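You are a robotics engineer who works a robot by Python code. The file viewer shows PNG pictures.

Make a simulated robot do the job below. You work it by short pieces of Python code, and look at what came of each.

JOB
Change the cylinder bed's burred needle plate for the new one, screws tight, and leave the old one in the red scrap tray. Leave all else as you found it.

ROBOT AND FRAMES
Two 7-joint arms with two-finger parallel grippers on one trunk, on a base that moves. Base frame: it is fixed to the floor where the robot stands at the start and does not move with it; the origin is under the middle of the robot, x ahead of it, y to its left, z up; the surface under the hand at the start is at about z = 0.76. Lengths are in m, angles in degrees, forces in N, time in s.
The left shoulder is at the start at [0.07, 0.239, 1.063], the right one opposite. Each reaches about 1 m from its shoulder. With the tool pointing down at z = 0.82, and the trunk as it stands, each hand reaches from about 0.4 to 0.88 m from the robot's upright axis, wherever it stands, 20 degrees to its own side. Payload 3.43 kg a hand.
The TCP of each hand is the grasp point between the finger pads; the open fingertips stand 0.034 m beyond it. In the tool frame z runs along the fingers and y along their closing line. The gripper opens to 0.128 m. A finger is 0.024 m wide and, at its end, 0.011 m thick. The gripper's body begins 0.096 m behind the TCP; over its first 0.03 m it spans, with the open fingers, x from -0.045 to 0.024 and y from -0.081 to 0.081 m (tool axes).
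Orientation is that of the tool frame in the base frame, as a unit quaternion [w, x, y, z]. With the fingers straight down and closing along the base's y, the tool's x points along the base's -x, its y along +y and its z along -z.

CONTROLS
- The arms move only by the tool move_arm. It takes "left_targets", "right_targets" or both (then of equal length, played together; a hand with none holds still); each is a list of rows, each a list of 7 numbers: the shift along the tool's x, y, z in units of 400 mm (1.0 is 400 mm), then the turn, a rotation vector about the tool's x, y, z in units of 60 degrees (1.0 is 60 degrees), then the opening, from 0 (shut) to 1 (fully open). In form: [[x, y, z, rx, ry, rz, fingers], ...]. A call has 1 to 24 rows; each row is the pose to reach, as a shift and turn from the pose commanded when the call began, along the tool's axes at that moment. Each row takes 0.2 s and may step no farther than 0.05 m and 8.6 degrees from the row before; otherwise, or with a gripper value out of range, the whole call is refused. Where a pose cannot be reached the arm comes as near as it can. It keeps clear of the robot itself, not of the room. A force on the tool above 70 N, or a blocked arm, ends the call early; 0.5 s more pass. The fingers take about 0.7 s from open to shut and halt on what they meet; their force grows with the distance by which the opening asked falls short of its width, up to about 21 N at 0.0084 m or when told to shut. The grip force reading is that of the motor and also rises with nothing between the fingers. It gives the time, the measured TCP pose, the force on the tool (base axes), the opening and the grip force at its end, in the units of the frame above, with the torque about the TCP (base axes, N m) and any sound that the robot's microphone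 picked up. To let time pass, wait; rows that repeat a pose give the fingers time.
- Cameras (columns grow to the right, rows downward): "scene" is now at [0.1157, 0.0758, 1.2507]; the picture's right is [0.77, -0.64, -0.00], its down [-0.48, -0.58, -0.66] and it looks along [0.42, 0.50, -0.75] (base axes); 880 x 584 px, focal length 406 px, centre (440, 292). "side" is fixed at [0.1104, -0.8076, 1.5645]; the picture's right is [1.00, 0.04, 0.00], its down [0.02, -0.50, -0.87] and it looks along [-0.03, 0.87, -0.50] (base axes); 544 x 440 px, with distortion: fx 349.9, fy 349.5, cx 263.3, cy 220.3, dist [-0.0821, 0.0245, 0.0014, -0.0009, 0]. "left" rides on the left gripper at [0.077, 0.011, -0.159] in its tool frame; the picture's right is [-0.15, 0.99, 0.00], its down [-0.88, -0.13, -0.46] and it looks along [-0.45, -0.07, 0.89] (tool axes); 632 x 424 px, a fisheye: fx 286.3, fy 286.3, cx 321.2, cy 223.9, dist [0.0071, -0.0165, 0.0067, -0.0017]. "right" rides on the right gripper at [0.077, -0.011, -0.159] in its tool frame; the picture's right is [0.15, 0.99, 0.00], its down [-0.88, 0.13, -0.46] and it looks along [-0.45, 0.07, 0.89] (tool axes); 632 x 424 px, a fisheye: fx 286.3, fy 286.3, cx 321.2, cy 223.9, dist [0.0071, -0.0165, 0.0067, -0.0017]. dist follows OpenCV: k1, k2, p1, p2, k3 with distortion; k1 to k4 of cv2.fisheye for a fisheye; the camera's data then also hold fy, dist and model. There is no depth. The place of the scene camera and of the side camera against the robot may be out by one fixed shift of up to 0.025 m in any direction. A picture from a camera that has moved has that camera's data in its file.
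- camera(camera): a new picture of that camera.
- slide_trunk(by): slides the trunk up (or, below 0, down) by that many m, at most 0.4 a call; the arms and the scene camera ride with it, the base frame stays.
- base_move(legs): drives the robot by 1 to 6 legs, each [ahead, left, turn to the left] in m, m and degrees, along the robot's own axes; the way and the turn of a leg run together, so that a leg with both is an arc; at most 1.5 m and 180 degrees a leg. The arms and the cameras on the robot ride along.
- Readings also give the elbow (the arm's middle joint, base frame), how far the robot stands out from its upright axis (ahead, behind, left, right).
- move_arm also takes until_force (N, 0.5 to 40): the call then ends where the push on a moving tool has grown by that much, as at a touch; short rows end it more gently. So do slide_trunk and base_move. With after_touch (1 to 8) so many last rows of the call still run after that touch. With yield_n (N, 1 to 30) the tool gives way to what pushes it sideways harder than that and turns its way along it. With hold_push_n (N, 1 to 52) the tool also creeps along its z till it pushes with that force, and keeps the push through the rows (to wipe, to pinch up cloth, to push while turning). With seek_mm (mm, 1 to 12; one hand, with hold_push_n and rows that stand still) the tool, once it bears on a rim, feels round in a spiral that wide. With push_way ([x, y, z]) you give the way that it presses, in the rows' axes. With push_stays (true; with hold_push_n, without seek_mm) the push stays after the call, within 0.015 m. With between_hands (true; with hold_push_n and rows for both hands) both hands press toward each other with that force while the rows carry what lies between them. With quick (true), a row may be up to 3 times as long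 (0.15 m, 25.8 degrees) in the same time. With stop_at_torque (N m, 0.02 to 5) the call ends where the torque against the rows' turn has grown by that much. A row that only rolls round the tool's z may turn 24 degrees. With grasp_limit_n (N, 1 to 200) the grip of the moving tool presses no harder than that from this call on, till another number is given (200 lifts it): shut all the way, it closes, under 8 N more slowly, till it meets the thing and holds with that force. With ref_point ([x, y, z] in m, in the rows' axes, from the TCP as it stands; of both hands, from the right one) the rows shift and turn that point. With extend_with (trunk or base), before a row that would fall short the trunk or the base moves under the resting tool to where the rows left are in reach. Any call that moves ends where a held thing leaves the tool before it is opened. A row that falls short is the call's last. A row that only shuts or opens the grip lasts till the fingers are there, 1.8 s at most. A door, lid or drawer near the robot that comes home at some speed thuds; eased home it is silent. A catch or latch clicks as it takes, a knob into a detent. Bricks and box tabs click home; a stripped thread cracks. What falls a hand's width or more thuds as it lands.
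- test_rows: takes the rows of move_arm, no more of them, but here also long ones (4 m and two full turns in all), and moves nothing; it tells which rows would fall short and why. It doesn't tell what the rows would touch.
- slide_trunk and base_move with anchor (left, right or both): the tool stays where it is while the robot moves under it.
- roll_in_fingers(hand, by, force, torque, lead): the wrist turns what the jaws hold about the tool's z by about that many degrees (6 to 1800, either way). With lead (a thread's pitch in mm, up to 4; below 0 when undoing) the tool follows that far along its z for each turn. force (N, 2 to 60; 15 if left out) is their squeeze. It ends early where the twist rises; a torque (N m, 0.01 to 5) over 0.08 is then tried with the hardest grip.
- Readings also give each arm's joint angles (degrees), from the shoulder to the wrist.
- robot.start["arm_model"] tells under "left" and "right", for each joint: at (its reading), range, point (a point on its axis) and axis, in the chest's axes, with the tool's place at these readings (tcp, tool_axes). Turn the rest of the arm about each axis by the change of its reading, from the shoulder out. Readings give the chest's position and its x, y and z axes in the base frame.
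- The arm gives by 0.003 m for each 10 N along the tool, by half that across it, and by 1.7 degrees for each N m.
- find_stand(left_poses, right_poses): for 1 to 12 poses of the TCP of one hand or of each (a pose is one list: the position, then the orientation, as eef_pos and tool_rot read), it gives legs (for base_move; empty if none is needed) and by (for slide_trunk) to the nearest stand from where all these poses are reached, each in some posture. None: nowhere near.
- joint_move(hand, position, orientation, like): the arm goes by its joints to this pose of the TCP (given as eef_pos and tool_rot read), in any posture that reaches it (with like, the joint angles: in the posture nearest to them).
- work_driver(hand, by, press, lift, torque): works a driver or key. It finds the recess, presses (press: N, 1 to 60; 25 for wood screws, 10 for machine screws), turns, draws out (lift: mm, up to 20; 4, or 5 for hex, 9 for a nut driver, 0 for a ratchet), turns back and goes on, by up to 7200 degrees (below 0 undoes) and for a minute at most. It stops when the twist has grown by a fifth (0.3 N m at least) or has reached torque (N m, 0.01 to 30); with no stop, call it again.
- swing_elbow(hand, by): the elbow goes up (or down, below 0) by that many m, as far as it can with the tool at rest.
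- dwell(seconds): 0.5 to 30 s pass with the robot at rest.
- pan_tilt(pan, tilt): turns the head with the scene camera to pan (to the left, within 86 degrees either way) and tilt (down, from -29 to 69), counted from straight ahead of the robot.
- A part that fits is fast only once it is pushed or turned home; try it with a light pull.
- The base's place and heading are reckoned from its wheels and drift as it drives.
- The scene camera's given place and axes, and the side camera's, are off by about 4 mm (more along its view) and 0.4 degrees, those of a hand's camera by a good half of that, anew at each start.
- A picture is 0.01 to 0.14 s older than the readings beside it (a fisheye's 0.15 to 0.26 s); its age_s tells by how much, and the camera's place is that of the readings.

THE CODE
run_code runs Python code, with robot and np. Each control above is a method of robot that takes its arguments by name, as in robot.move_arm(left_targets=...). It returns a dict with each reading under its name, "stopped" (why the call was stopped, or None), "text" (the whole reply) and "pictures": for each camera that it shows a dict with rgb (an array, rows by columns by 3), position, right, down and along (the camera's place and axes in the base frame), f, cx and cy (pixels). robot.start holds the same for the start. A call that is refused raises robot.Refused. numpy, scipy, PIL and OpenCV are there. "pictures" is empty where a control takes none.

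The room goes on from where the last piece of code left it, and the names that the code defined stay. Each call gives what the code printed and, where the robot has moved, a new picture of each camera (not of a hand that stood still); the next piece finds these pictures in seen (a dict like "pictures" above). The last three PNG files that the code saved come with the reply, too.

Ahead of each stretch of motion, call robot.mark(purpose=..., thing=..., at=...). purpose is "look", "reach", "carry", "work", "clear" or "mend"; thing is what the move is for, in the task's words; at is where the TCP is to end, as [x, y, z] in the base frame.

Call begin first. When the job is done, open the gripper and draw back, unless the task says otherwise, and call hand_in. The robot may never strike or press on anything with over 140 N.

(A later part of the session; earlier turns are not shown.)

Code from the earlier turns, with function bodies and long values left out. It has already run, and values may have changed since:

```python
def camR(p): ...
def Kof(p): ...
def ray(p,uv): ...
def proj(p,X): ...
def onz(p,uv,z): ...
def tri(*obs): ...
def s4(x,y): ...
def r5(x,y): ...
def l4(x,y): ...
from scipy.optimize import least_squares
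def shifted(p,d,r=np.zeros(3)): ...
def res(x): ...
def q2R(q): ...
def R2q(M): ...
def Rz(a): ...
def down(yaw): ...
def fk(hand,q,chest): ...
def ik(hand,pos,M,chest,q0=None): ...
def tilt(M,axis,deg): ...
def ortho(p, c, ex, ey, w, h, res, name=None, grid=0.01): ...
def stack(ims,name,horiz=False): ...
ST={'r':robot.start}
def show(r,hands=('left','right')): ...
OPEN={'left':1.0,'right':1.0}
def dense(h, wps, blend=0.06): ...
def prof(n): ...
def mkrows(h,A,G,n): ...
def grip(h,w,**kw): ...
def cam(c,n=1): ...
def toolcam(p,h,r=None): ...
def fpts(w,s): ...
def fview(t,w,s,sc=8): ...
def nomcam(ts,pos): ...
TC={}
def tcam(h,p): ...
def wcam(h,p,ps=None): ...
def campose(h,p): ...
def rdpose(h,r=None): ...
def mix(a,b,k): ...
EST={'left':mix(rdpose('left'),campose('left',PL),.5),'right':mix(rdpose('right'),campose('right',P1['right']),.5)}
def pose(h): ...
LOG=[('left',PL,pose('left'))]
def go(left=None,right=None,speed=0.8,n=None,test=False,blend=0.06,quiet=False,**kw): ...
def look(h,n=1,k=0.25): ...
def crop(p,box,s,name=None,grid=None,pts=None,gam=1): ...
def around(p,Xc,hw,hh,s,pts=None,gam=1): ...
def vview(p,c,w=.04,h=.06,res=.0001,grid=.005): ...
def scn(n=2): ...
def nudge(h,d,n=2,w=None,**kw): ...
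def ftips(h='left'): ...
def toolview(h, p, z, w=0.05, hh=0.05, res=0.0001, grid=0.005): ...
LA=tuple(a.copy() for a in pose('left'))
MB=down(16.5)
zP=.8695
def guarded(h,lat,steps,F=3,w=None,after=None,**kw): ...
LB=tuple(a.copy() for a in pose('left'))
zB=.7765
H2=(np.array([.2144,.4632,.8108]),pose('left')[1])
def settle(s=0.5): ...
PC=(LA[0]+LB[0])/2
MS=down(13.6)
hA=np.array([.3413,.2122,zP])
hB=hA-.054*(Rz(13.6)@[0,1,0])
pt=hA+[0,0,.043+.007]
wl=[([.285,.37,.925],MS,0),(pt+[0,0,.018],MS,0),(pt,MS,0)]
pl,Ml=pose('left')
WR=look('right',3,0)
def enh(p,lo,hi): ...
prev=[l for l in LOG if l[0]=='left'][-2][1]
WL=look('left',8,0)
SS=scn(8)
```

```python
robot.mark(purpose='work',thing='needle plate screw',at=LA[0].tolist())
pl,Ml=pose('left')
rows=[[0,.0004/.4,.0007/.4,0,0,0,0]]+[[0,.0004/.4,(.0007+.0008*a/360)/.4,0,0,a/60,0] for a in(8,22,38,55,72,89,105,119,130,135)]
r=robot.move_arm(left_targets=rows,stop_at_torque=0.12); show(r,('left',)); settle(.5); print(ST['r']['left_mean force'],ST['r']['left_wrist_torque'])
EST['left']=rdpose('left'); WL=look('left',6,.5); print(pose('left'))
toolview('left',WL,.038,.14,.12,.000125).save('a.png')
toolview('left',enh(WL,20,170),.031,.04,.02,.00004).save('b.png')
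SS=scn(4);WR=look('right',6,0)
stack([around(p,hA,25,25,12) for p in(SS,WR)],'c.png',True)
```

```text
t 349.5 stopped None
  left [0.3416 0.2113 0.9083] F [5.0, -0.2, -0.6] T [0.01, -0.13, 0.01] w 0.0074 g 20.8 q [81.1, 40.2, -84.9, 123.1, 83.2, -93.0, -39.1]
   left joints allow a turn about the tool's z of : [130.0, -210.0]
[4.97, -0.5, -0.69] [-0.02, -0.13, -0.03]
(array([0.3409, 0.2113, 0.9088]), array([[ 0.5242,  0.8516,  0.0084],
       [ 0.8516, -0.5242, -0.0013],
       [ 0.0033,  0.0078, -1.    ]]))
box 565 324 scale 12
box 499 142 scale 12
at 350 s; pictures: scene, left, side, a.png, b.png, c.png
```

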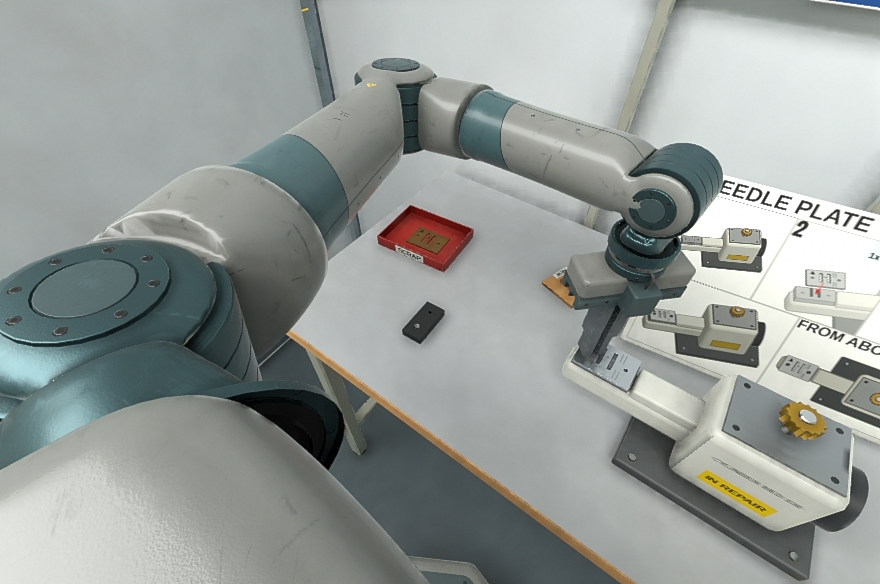

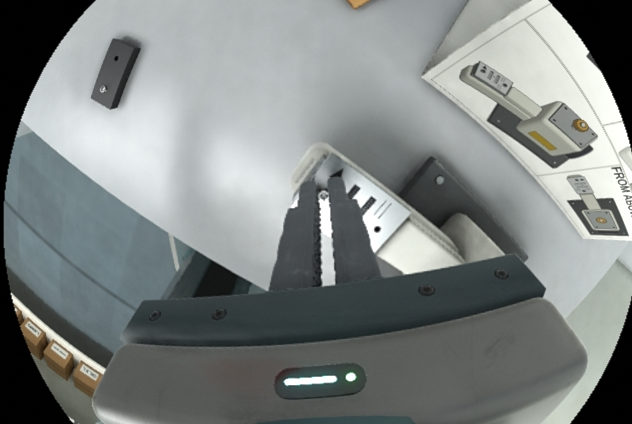

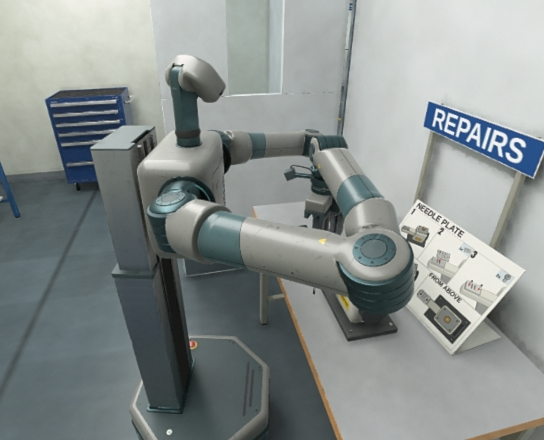

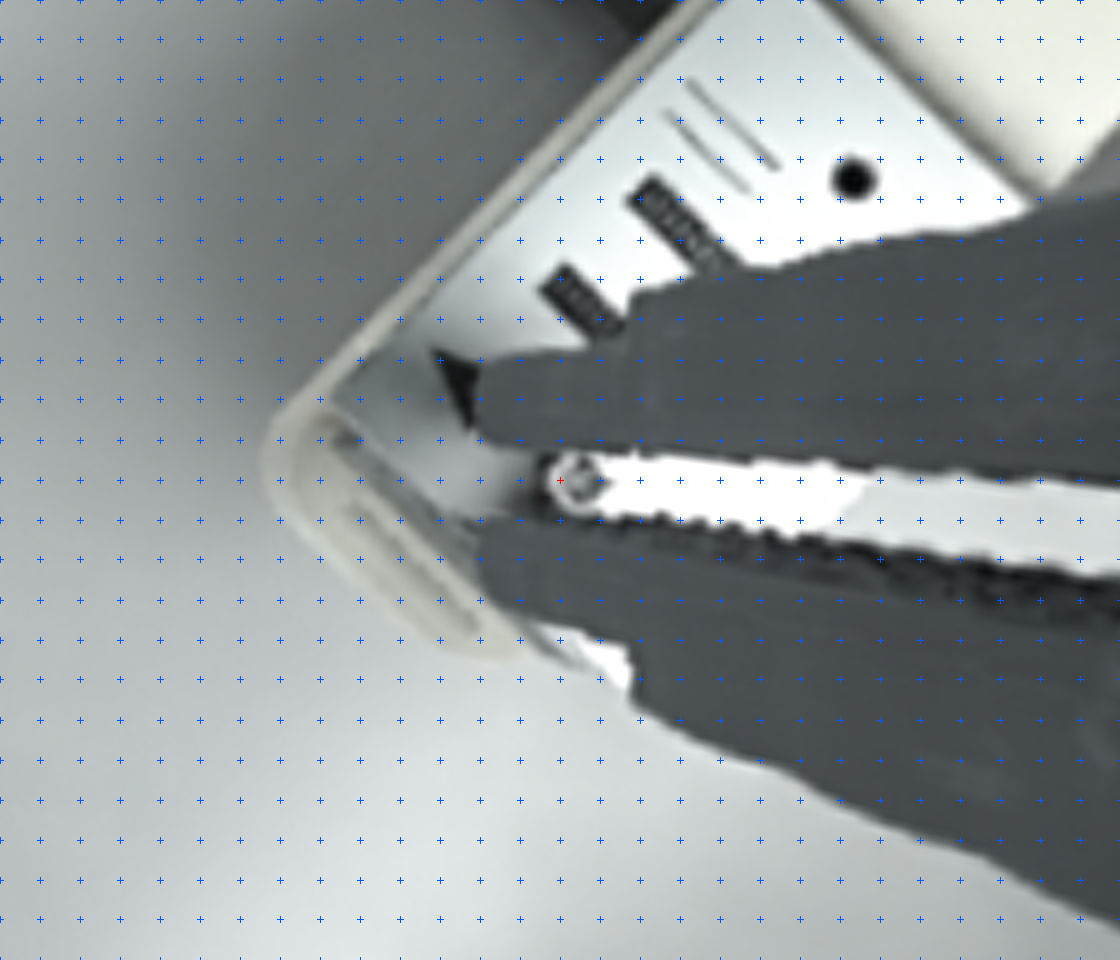

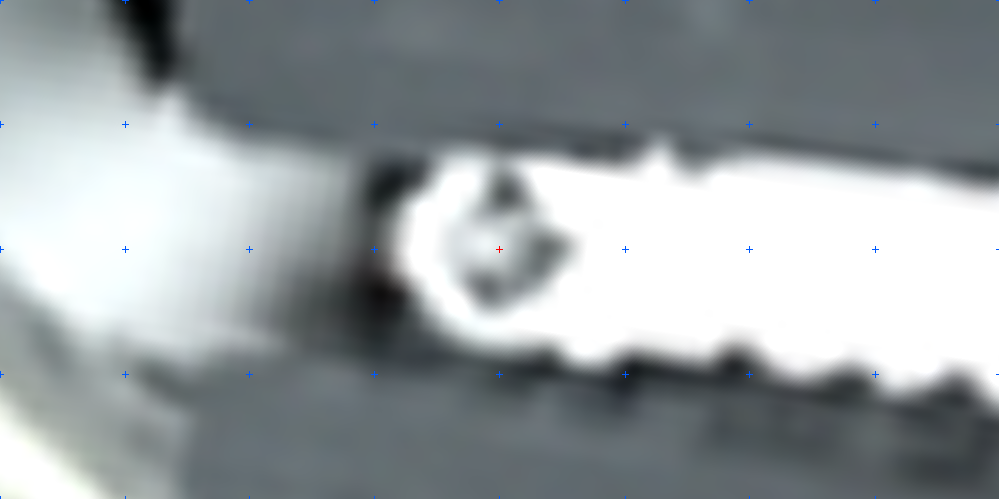

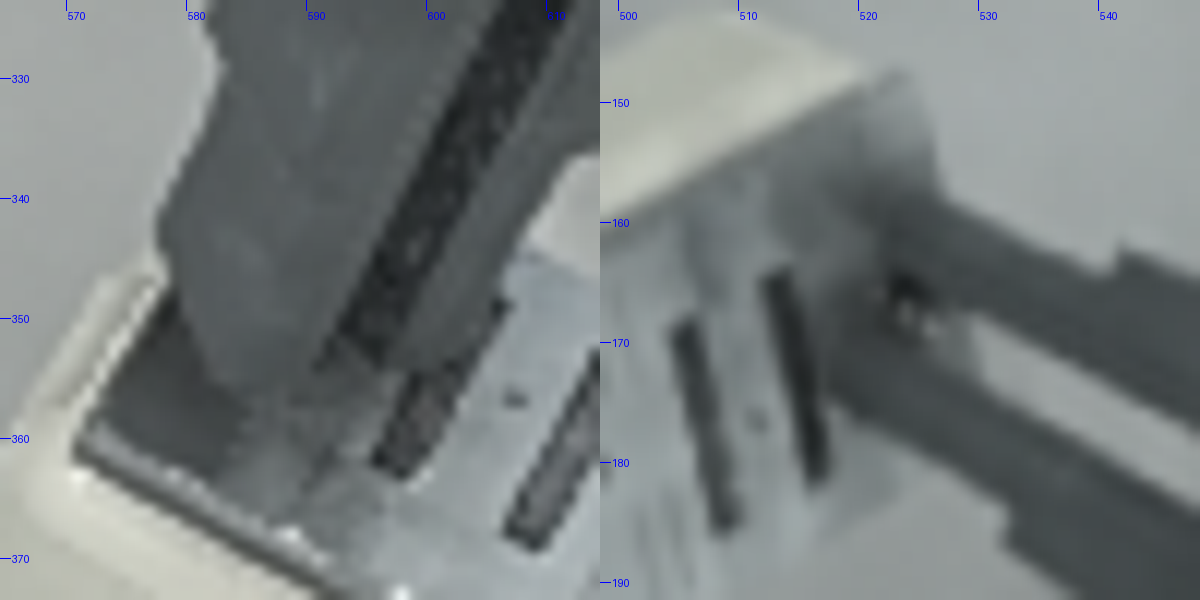

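```python
r=nudge('left',[.0007,0,0],n=1)
r=robot.roll_in_fingers(hand='left',by=1260,force=15,lead=0.8); show(r,('left',)); OPEN['left']=r['left_width']/.128
EST['left']=rdpose('left'); WL=look('left',4,.5); print(pose('left'))
toolview('left',WL,.035,.14,.12,.000125).save('a.png')
SS=scn(4);WR=look('right',4,0)
stack([around(p,hA,25,25,12) for p in(SS,WR)],'c.png',True)
```

```text
t 350.4 stopped None
  left [0.3416 0.2113 0.9083] F [2.4, -0.1, -1.4] T [0.02, -0.08, 0.02] w 0.0074 g 21.0 q [81.1, 40.2, -85.0, 123.0, 83.3, -93.0, -39.3]
   left joints allow a turn about the tool's z of : [130.0, -210.0]
   err mm [ 0.  -0.  -0.5] deg [0.14 0.12 0.02]
t 399.6 stopped None
  left [0.3414 0.2118 0.9058] F [0.1, 0.7, 0.8] T [0.02, 0.01, -0.01] w 0.0146 g 0.1 q [69.0, 38.0, -69.7, 122.3, 79.6, -104.4, -41.4]
   left_mean force : [-0.37, -0.71, 0.07]
   right_mean force : [0.13, -0.05, -1.0]
   fingers rolled : 1260.0
   strokes : 9
(array([0.3416, 0.2114, 0.9067]), array([[ 0.5237,  0.8519, -0.0033],
       [ 0.8519, -0.5237, -0.0012],
       [-0.0027, -0.0022, -1.    ]]))
box 565 324 scale 12
box 499 142 scale 12
at 400 s; pictures: scene, left, side, a.png, c.png
```

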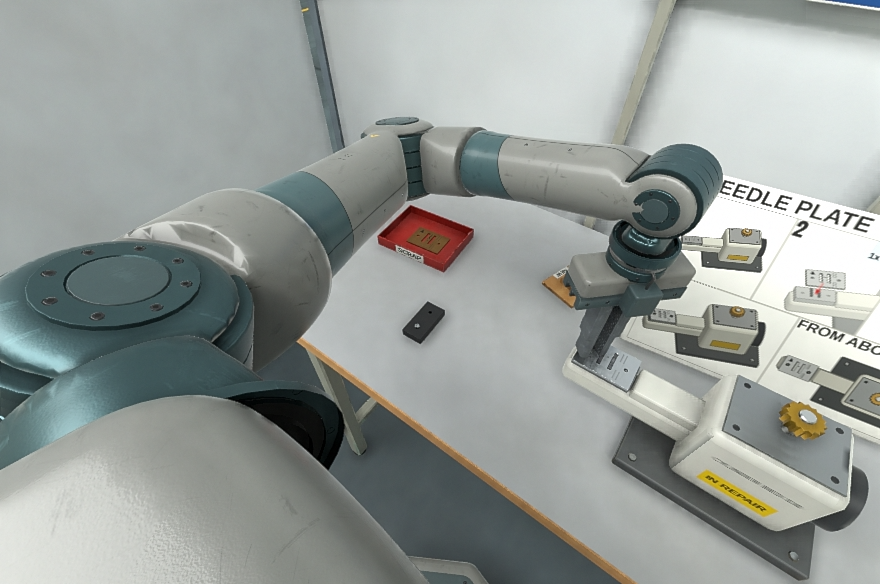

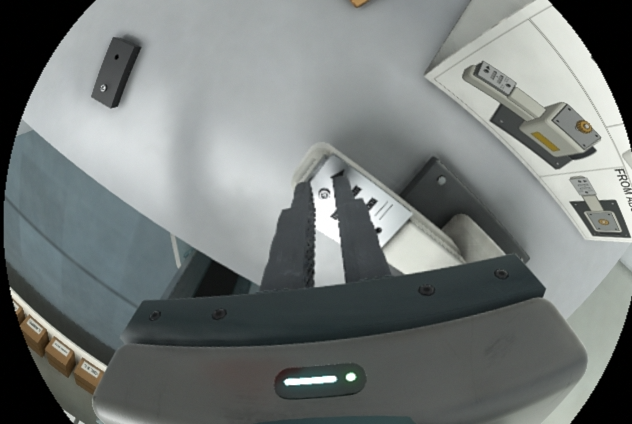

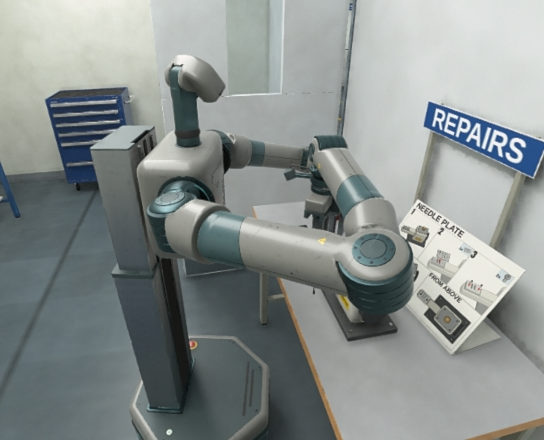

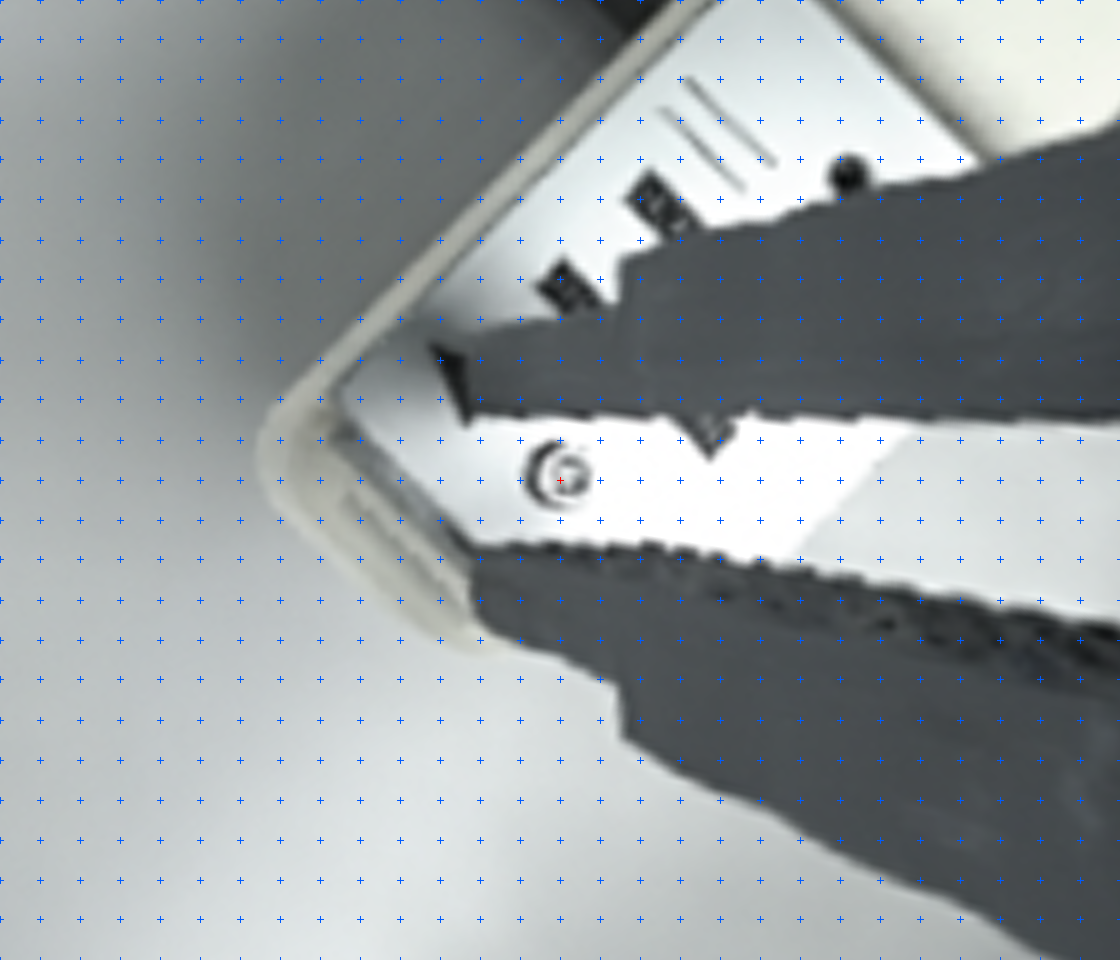

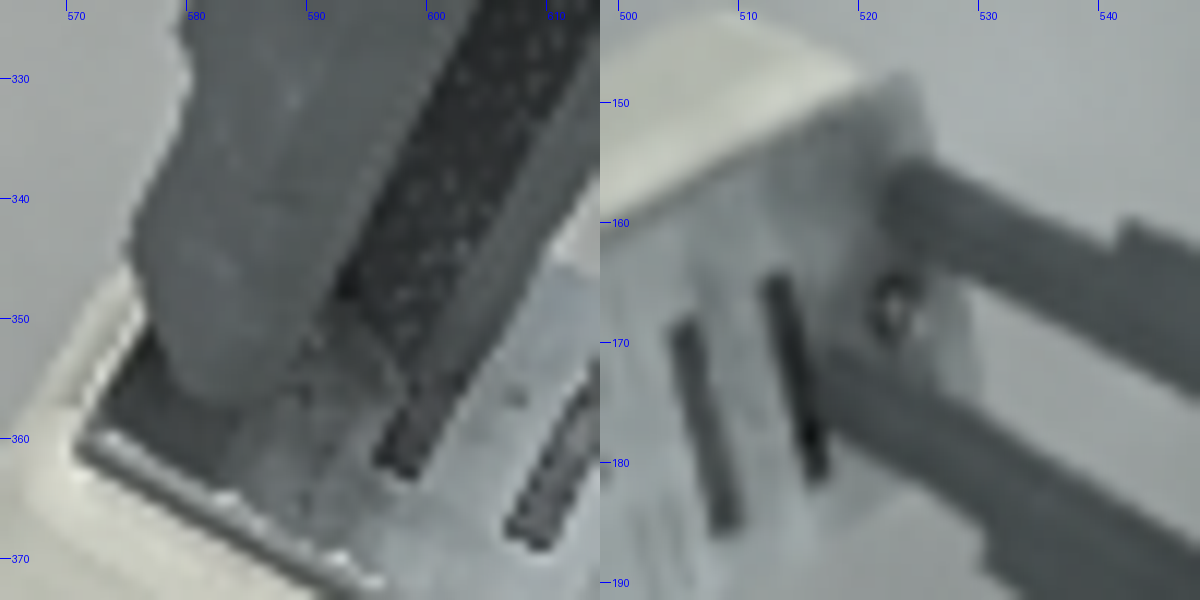

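```python
r=robot.roll_in_fingers(hand='left',by=400,force=15,lead=0.8); show(r,('left',)); OPEN['left']=r['left_width']/.128
EST['left']=rdpose('left'); WL=look('left',4,.5); print(pose('left'))
toolview('left',WL,.035,.14,.12,.000125).save('a.png')
SS=scn(4);WR=look('right',4,0)
stack([around(p,hA,25,25,12) for p in(SS,WR)],'c.png',True)
```

```text
t 417.5 stopped None
  left [0.3411 0.2122 0.9046] F [-0.3, -0.1, -0.4] T [0.0, -0.04, 0.0] w 0.0148 g 0.1 q [70.3, 38.2, -71.5, 122.1, 80.0, -103.4, -81.5]
   left_mean force : [0.04, 0.34, 0.06]
   right_mean force : [0.4, 0.27, -0.89]
   fingers rolled : 400.0
   strokes : 4
(array([0.3415, 0.2117, 0.9057]), array([[ 0.9512,  0.3084, -0.0054],
       [ 0.3085, -0.9512,  0.0042],
       [-0.0038, -0.0057, -1.    ]]))
box 565 324 scale 12
box 499 142 scale 12
at 418 s; pictures: scene, left, side, a.png, c.png
```

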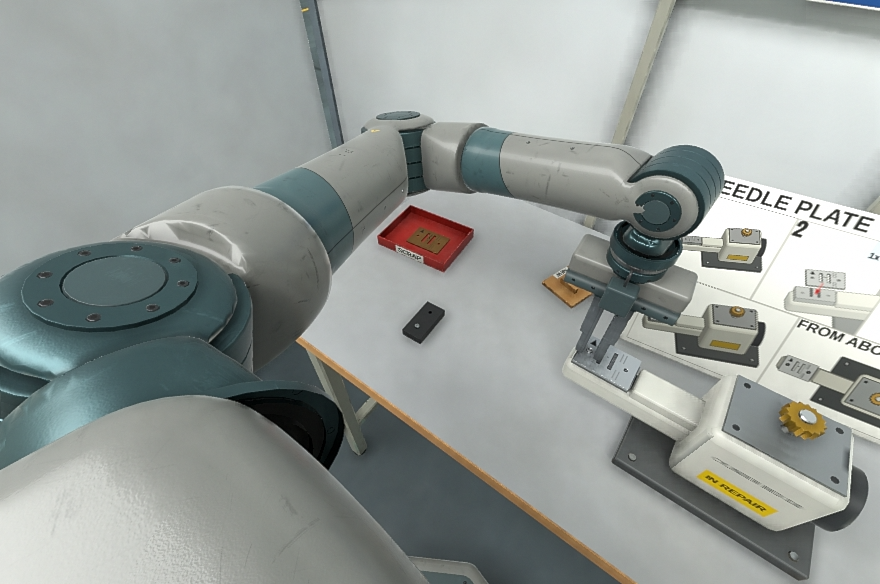

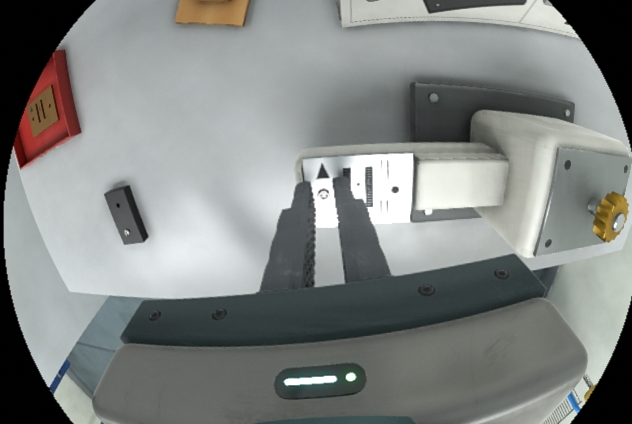

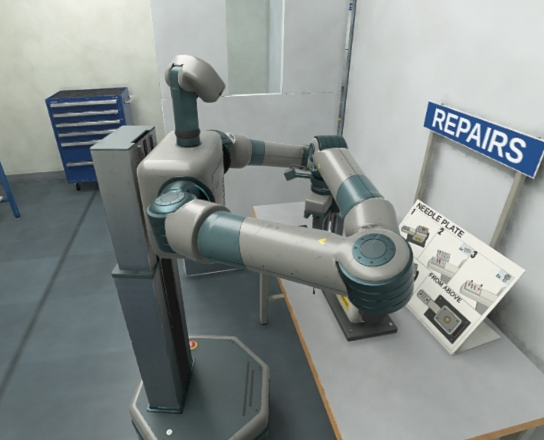

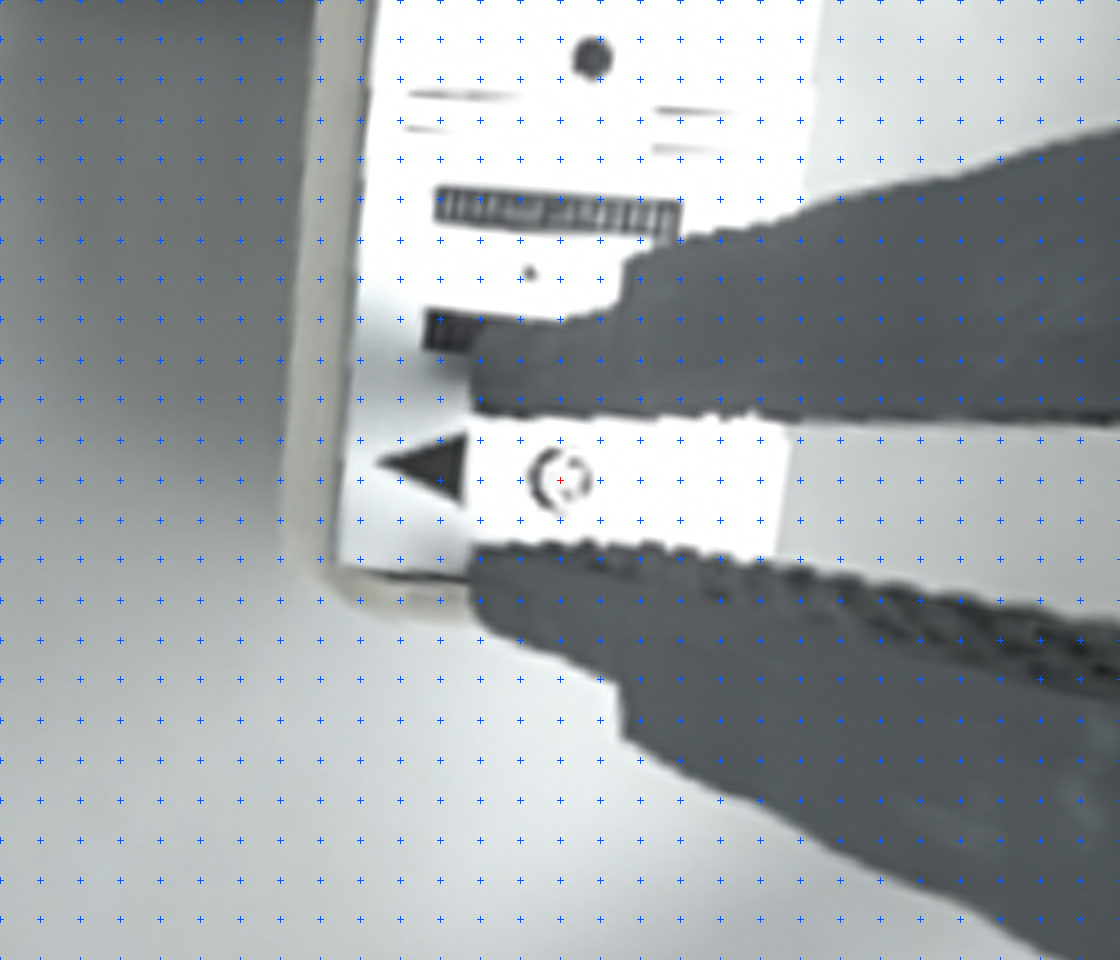

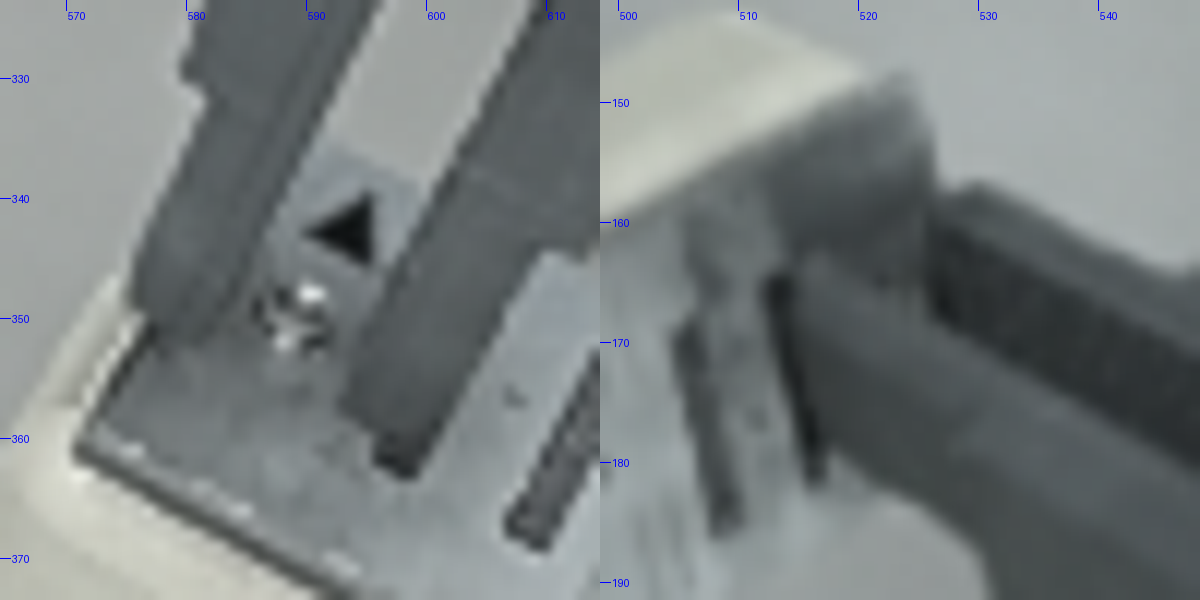

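```python
LL=[l for l in LOG if l[0]=='left']
# plate frame: origin hole A, a toward hole B, b toward the arrow (mm), from the picture of the placed plate
k=54/52.9
def pm(px,py): return np.array([(px-449)*.1*k,(347.5-py)*.1*k])
PF={'B':pm(978,346),'apex':pm(456,122),'s1':pm(626,162),'s2':pm(783,162),'needle':pm(705,289),'s2f':pm(784,474)}
def tv2pix(x,y,z,w,h,res): return proj(TC['left'],np.array([-(x*res-w/2),h/2-y*res,z]))
def fitplate(obs,z0):
    def f(x):
        c,s=np.cos(x[3]),np.sin(x[3]); ea=np.array([c,s,0]); eb=np.array([s,-c,0])
        return np.concatenate([proj(TC['left'],x[:3]+(PF[k][0]*ea+PF[k][1]*eb)/1000)-uv for k,uv in obs.items()])
    best=min((least_squares(f,[0,0,z0,a]) for a in(0,1.5,3,4.5)),key=lambda s:s.cost); return best.x,np.abs(best.fun).max()
O=[(-3,.038,{'B':(854,179),'apex':(430,347),'s1':(551,275),'s2':(639,187)}),
   (-2,.035,{'B':(848,175),'apex':(428,344),'s1':(548,272),'s2':(636,184)}),
   (-1,.035,{'B':(592,58),'apex':(372,463),'s1':(423,329),'s2':(434,204),'needle':(530,273),'s2f':(682,222)})]
ims=[]
for i,z,o in O:
    x,e=fitplate({k:tv2pix(*v,z,.14,.12,.000125) for k,v in o.items()},z); print(x,e)
    ims.append(ortho(tcam('left',LL[i][1]),x[:3],np.array([-1.,0,0]),np.array([0,1.,0]),.02,.012,.000025,grid=.002))
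stack(ims,'a.png')
```

```text
[-0.0007 -0.0002  0.0418  2.3587] 0.20977560407584406
[-0.001   0.0003  0.0401  2.354 ] 0.20428851225025824
[-0.0004 -0.0006  0.0369  1.6584] 0.7123128274404564
at 418 s; pictures: a.png
```

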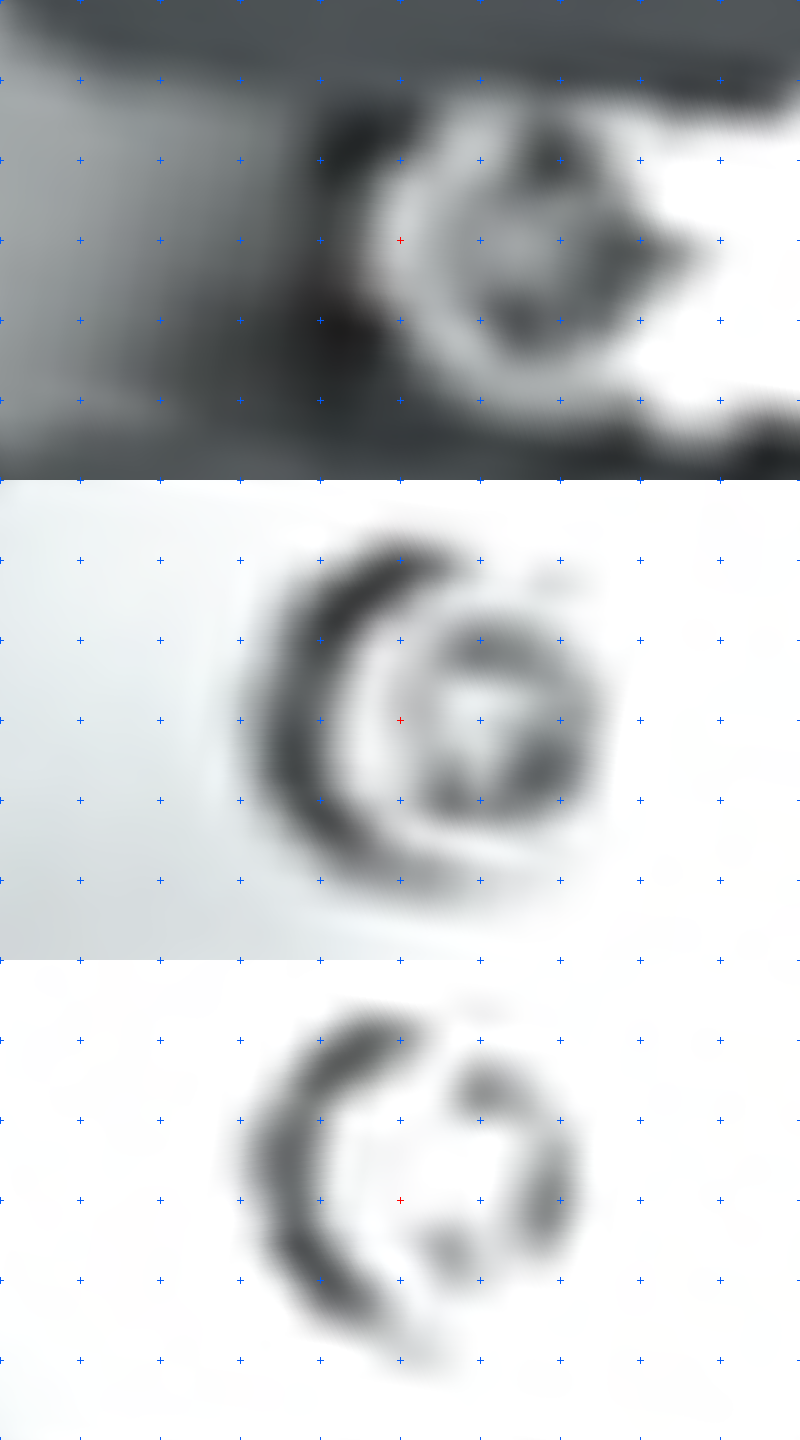

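```python
p0,M=pose('left')
s2=H2[0].copy(); s2[2]=.8105; pt=s2+[0,0,.013]
wl=[(p0+[0,0,.03],None,.02),([.28,.35,.925],down(-70),.02),(pt+[0,0,.025],MB,.02),(pt,MB,.02)]
go(left=wl,test=True,blend=.03)
```

```text
rows 24 maxstep 1.0409410626391502
every row is in reach
at 418 s; pictures: scene, side
```

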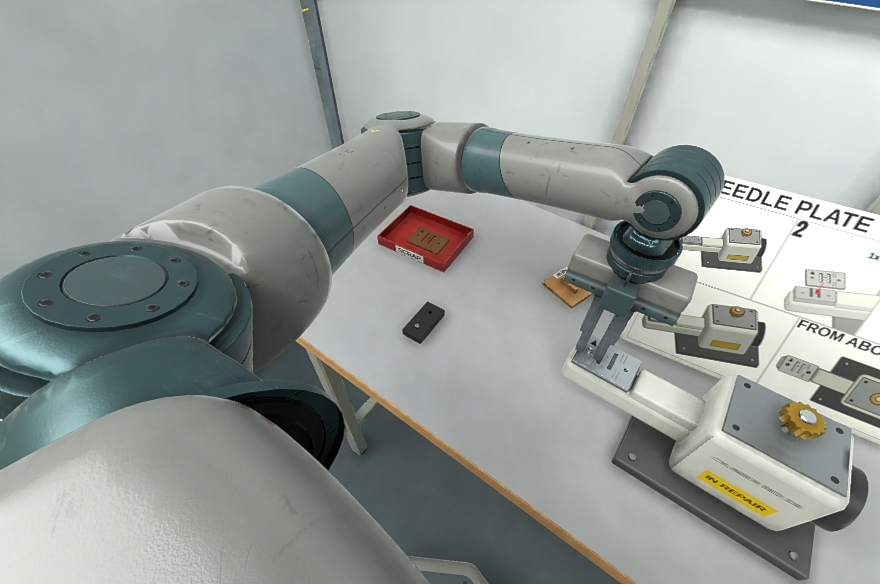

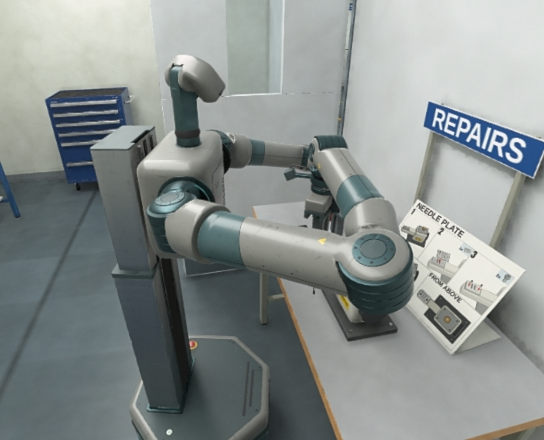

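```python
MB2=down(-73.5)
wl=[(p0+[0,0,.03],None,.02),([.28,.35,.925],down(-110),.02),(pt+[0,0,.025],MB2,.02),(pt,MB2,.02)]
robot.mark(purpose='reach',thing='needle plate screw',at=s2.tolist())
r=go(left=wl,blend=.03,speed=.75); settle(.8)
WL=look('left',3); pl,Ml=pose('left'); print(pl,rdpose('left')[0],campose('left',LOG[-1][1])[0])
toolview('left',WL,pl[2]-zB-.003,.08,.14).save('a.png')
SS=scn(4);WR=look('right',4,0)
stack([around(p,PC-[0,0,.034],50,50,6) for p in(WR,SS)],'c.png',True)
```

```text
t 422.5 stopped None
  left [0.2152 0.4652 0.822 ] F [0.3, -0.2, 0.6] T [-0.01, 0.0, -0.01] w 0.0187 g 0.1 q [54.0, 81.8, -75.2, 134.4, 71.7, -78.6, -19.7]
   left joints allow a turn about the tool's z of : [150.0, -190.0]
   err mm [ 0.8  2.  -1.5] deg [-0.34  0.11 -0.08]
[0.2148 0.4634 0.8232] [0.2141 0.4621 0.8223] [0.2152 0.4622 0.8237]
box 461 124 scale 6
box 559 309 scale 6
at 423 s; pictures: scene, left, side, a.png, c.png
```

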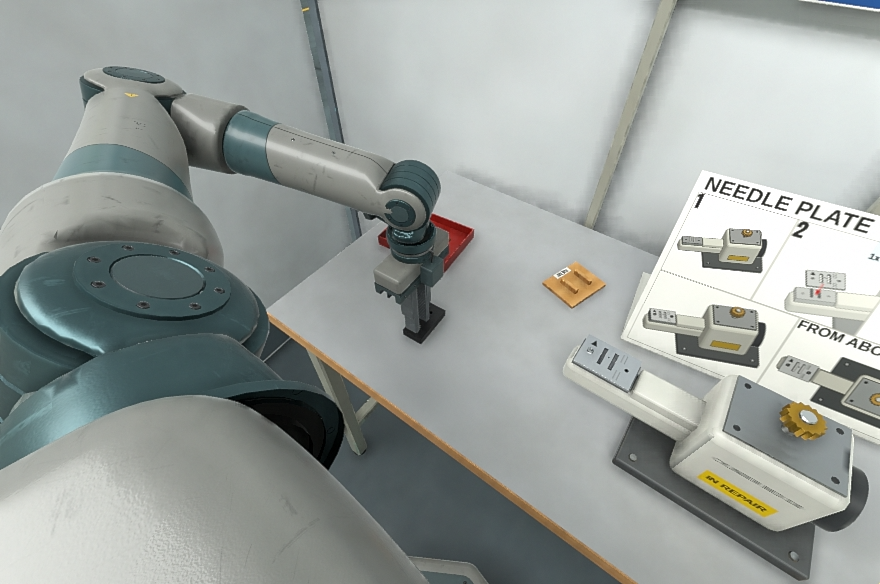

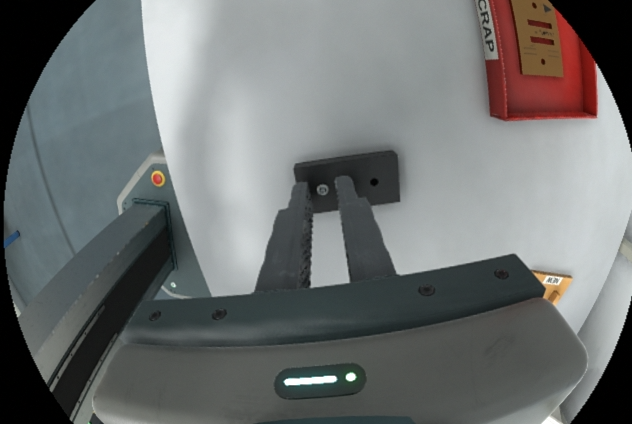

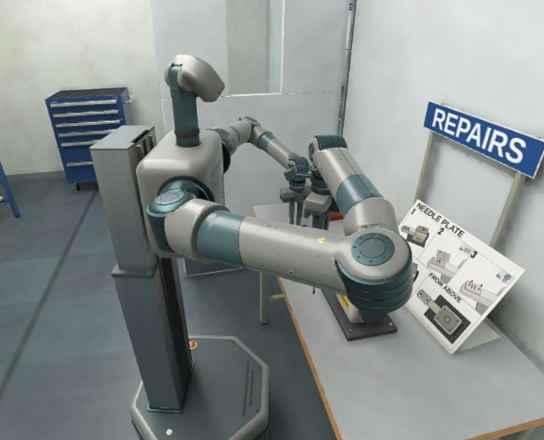

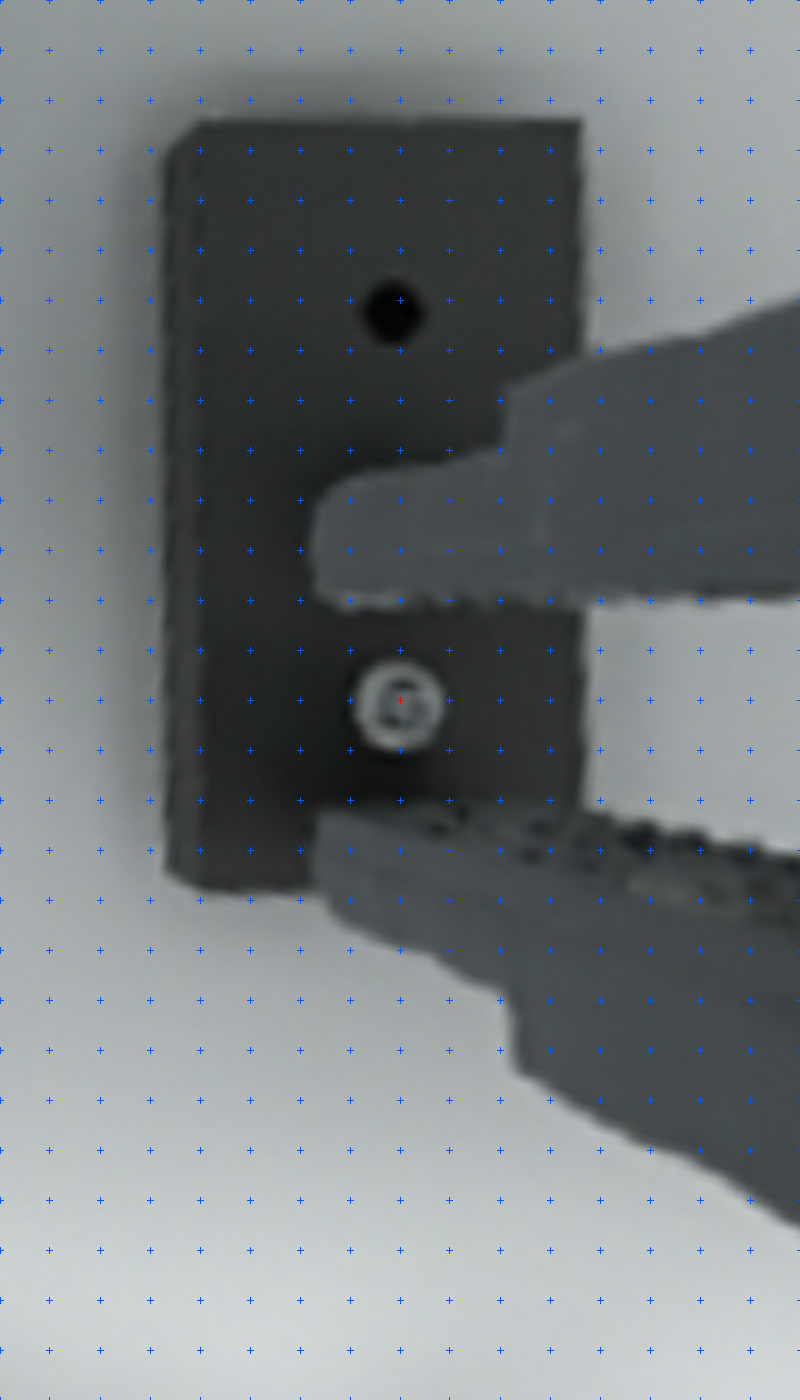

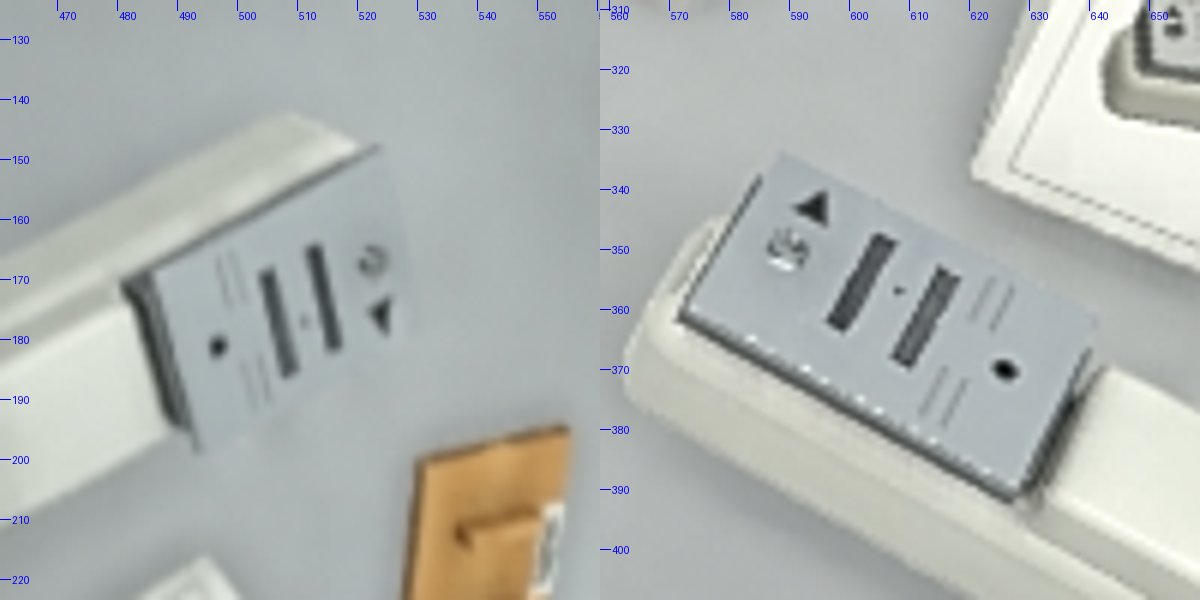

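```python
r=guarded('left',Ml@[.0003,-.0007,0],[3,3,2]+[1]*9,F=2.5,after=.4); settle(.5)
WL=look('left',3,0); print(ST['r']['left_mean force'])
toolview('left',WL,.031,.12,.07).save('a.png')
```

```text
t 426.0 stopped None
  left [0.2157 0.4637 0.8107] F [-0.8, 0.5, 1.5] T [0.03, 0.01, -0.02] w 0.0184 g 0.1 q [52.7, 81.3, -75.9, 133.7, 70.1, -77.4, -19.6]
   left joints allow a turn about the tool's z of : [150.0, -190.0]
   a touch in row 10; it went on from row 13 : 
   est [0.214  0.4635 0.8107]
[-0.41, -0.01, 0.81]
at 427 s; pictures: scene, left, side, a.png
```

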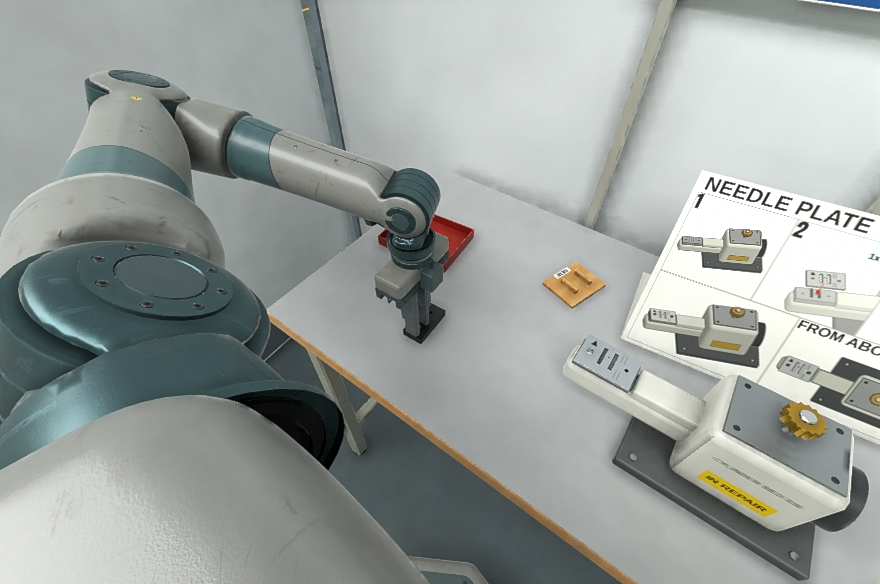

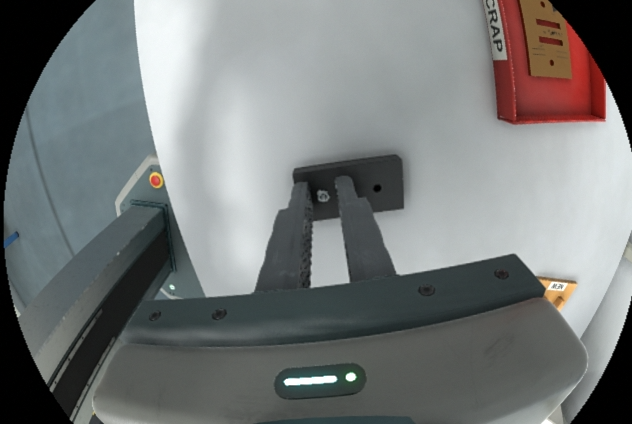

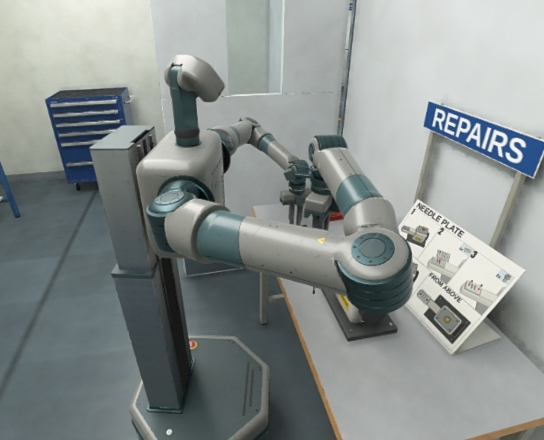

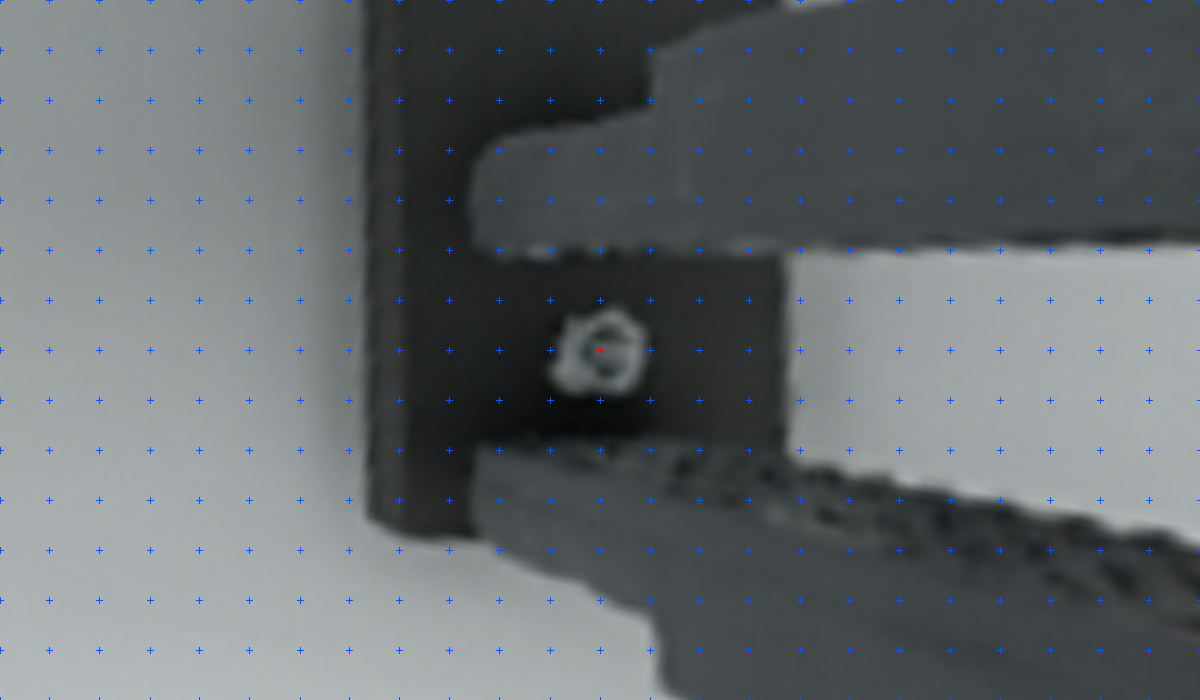

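```python
r=robot.move_arm(left_targets=[[0,-.0003/.4,-.0002/.4,0,0,0,OPEN['left']],[0,-.0003/.4,-.0002/.4,0,0,0,0]]); OPEN['left']=0; show(r,('left',))
WL=look('left',3,0); a=toolview('left',WL,.031,.06,.03,.00005)
if r['left_width']>.007:
    robot.mark(purpose='carry',thing='needle plate screw',at=(LB[0]+[0,0,.005]).tolist())
    p0,M=pose('left'); MS2=down(-76.4); pt=hB+[0,0,.043+.007]
    wl=[(p0+[0,0,.05],None,0),([.275,.35,.94],MS2,0),(pt+[0,0,.02],MS2,0),(pt,MS2,0)]
    r=go(left=wl,blend=.04,speed=.65); settle(1.0)
    WL=look('left',5); pl,Ml=pose('left'); print(pl,Ml[:,2],rdpose('left')[0],campose('left',LOG[-1][1])[0])
    stack([a,toolview('left',enh(WL,10,180),.031,.06,.03,.00005)],'a.png')
    toolview('left',WL,pl[2]-zP,.15,.07).save('b.png')
    SS=scn(3);WR=look('right',3,0)
    stack([vview(p,hB+[0,0,.01],.04,.05) for p in(WL,SS,WR)],'c.png',True)
```

```text
t 427.2 stopped None
  left [0.2141 0.4638 0.8113] F [-0.7, -0.2, 0.5] T [0.0, 0.0, -0.02] w 0.0077 g 21.2 q [52.7, 81.4, -75.8, 133.7, 70.3, -77.4, -19.7]
   left joints allow a turn about the tool's z of : [150.0, -190.0]
t 431.4 stopped None
  left [0.3557 0.1595 0.9192] F [-0.7, -0.4, -0.2] T [0.0, 0.02, -0.01] w 0.0077 g 21.2 q [78.8, 32.2, -80.0, 118.0, 83.3, -97.6, 8.2]
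   left joints allow a turn about the tool's z of : [180.0, -160.0]
   err mm [ 1.7 -0.2 -0.3] deg [-0.25  0.05  0.05]
[0.3549 0.1596 0.9196] [-0.0004 -0.0018 -1.    ] [0.3554 0.1587 0.9192] [0.3562 0.1596 0.9202]
right = [-0.9955 -0.0944  0.    ] elev 69.2
right = [ 0.1498 -0.9887  0.    ] elev 51.6
right = [ 0.7712 -0.6365  0.    ] elev 50.4
at 432 s; pictures: scene, left, side, a.png, b.png, c.png
```

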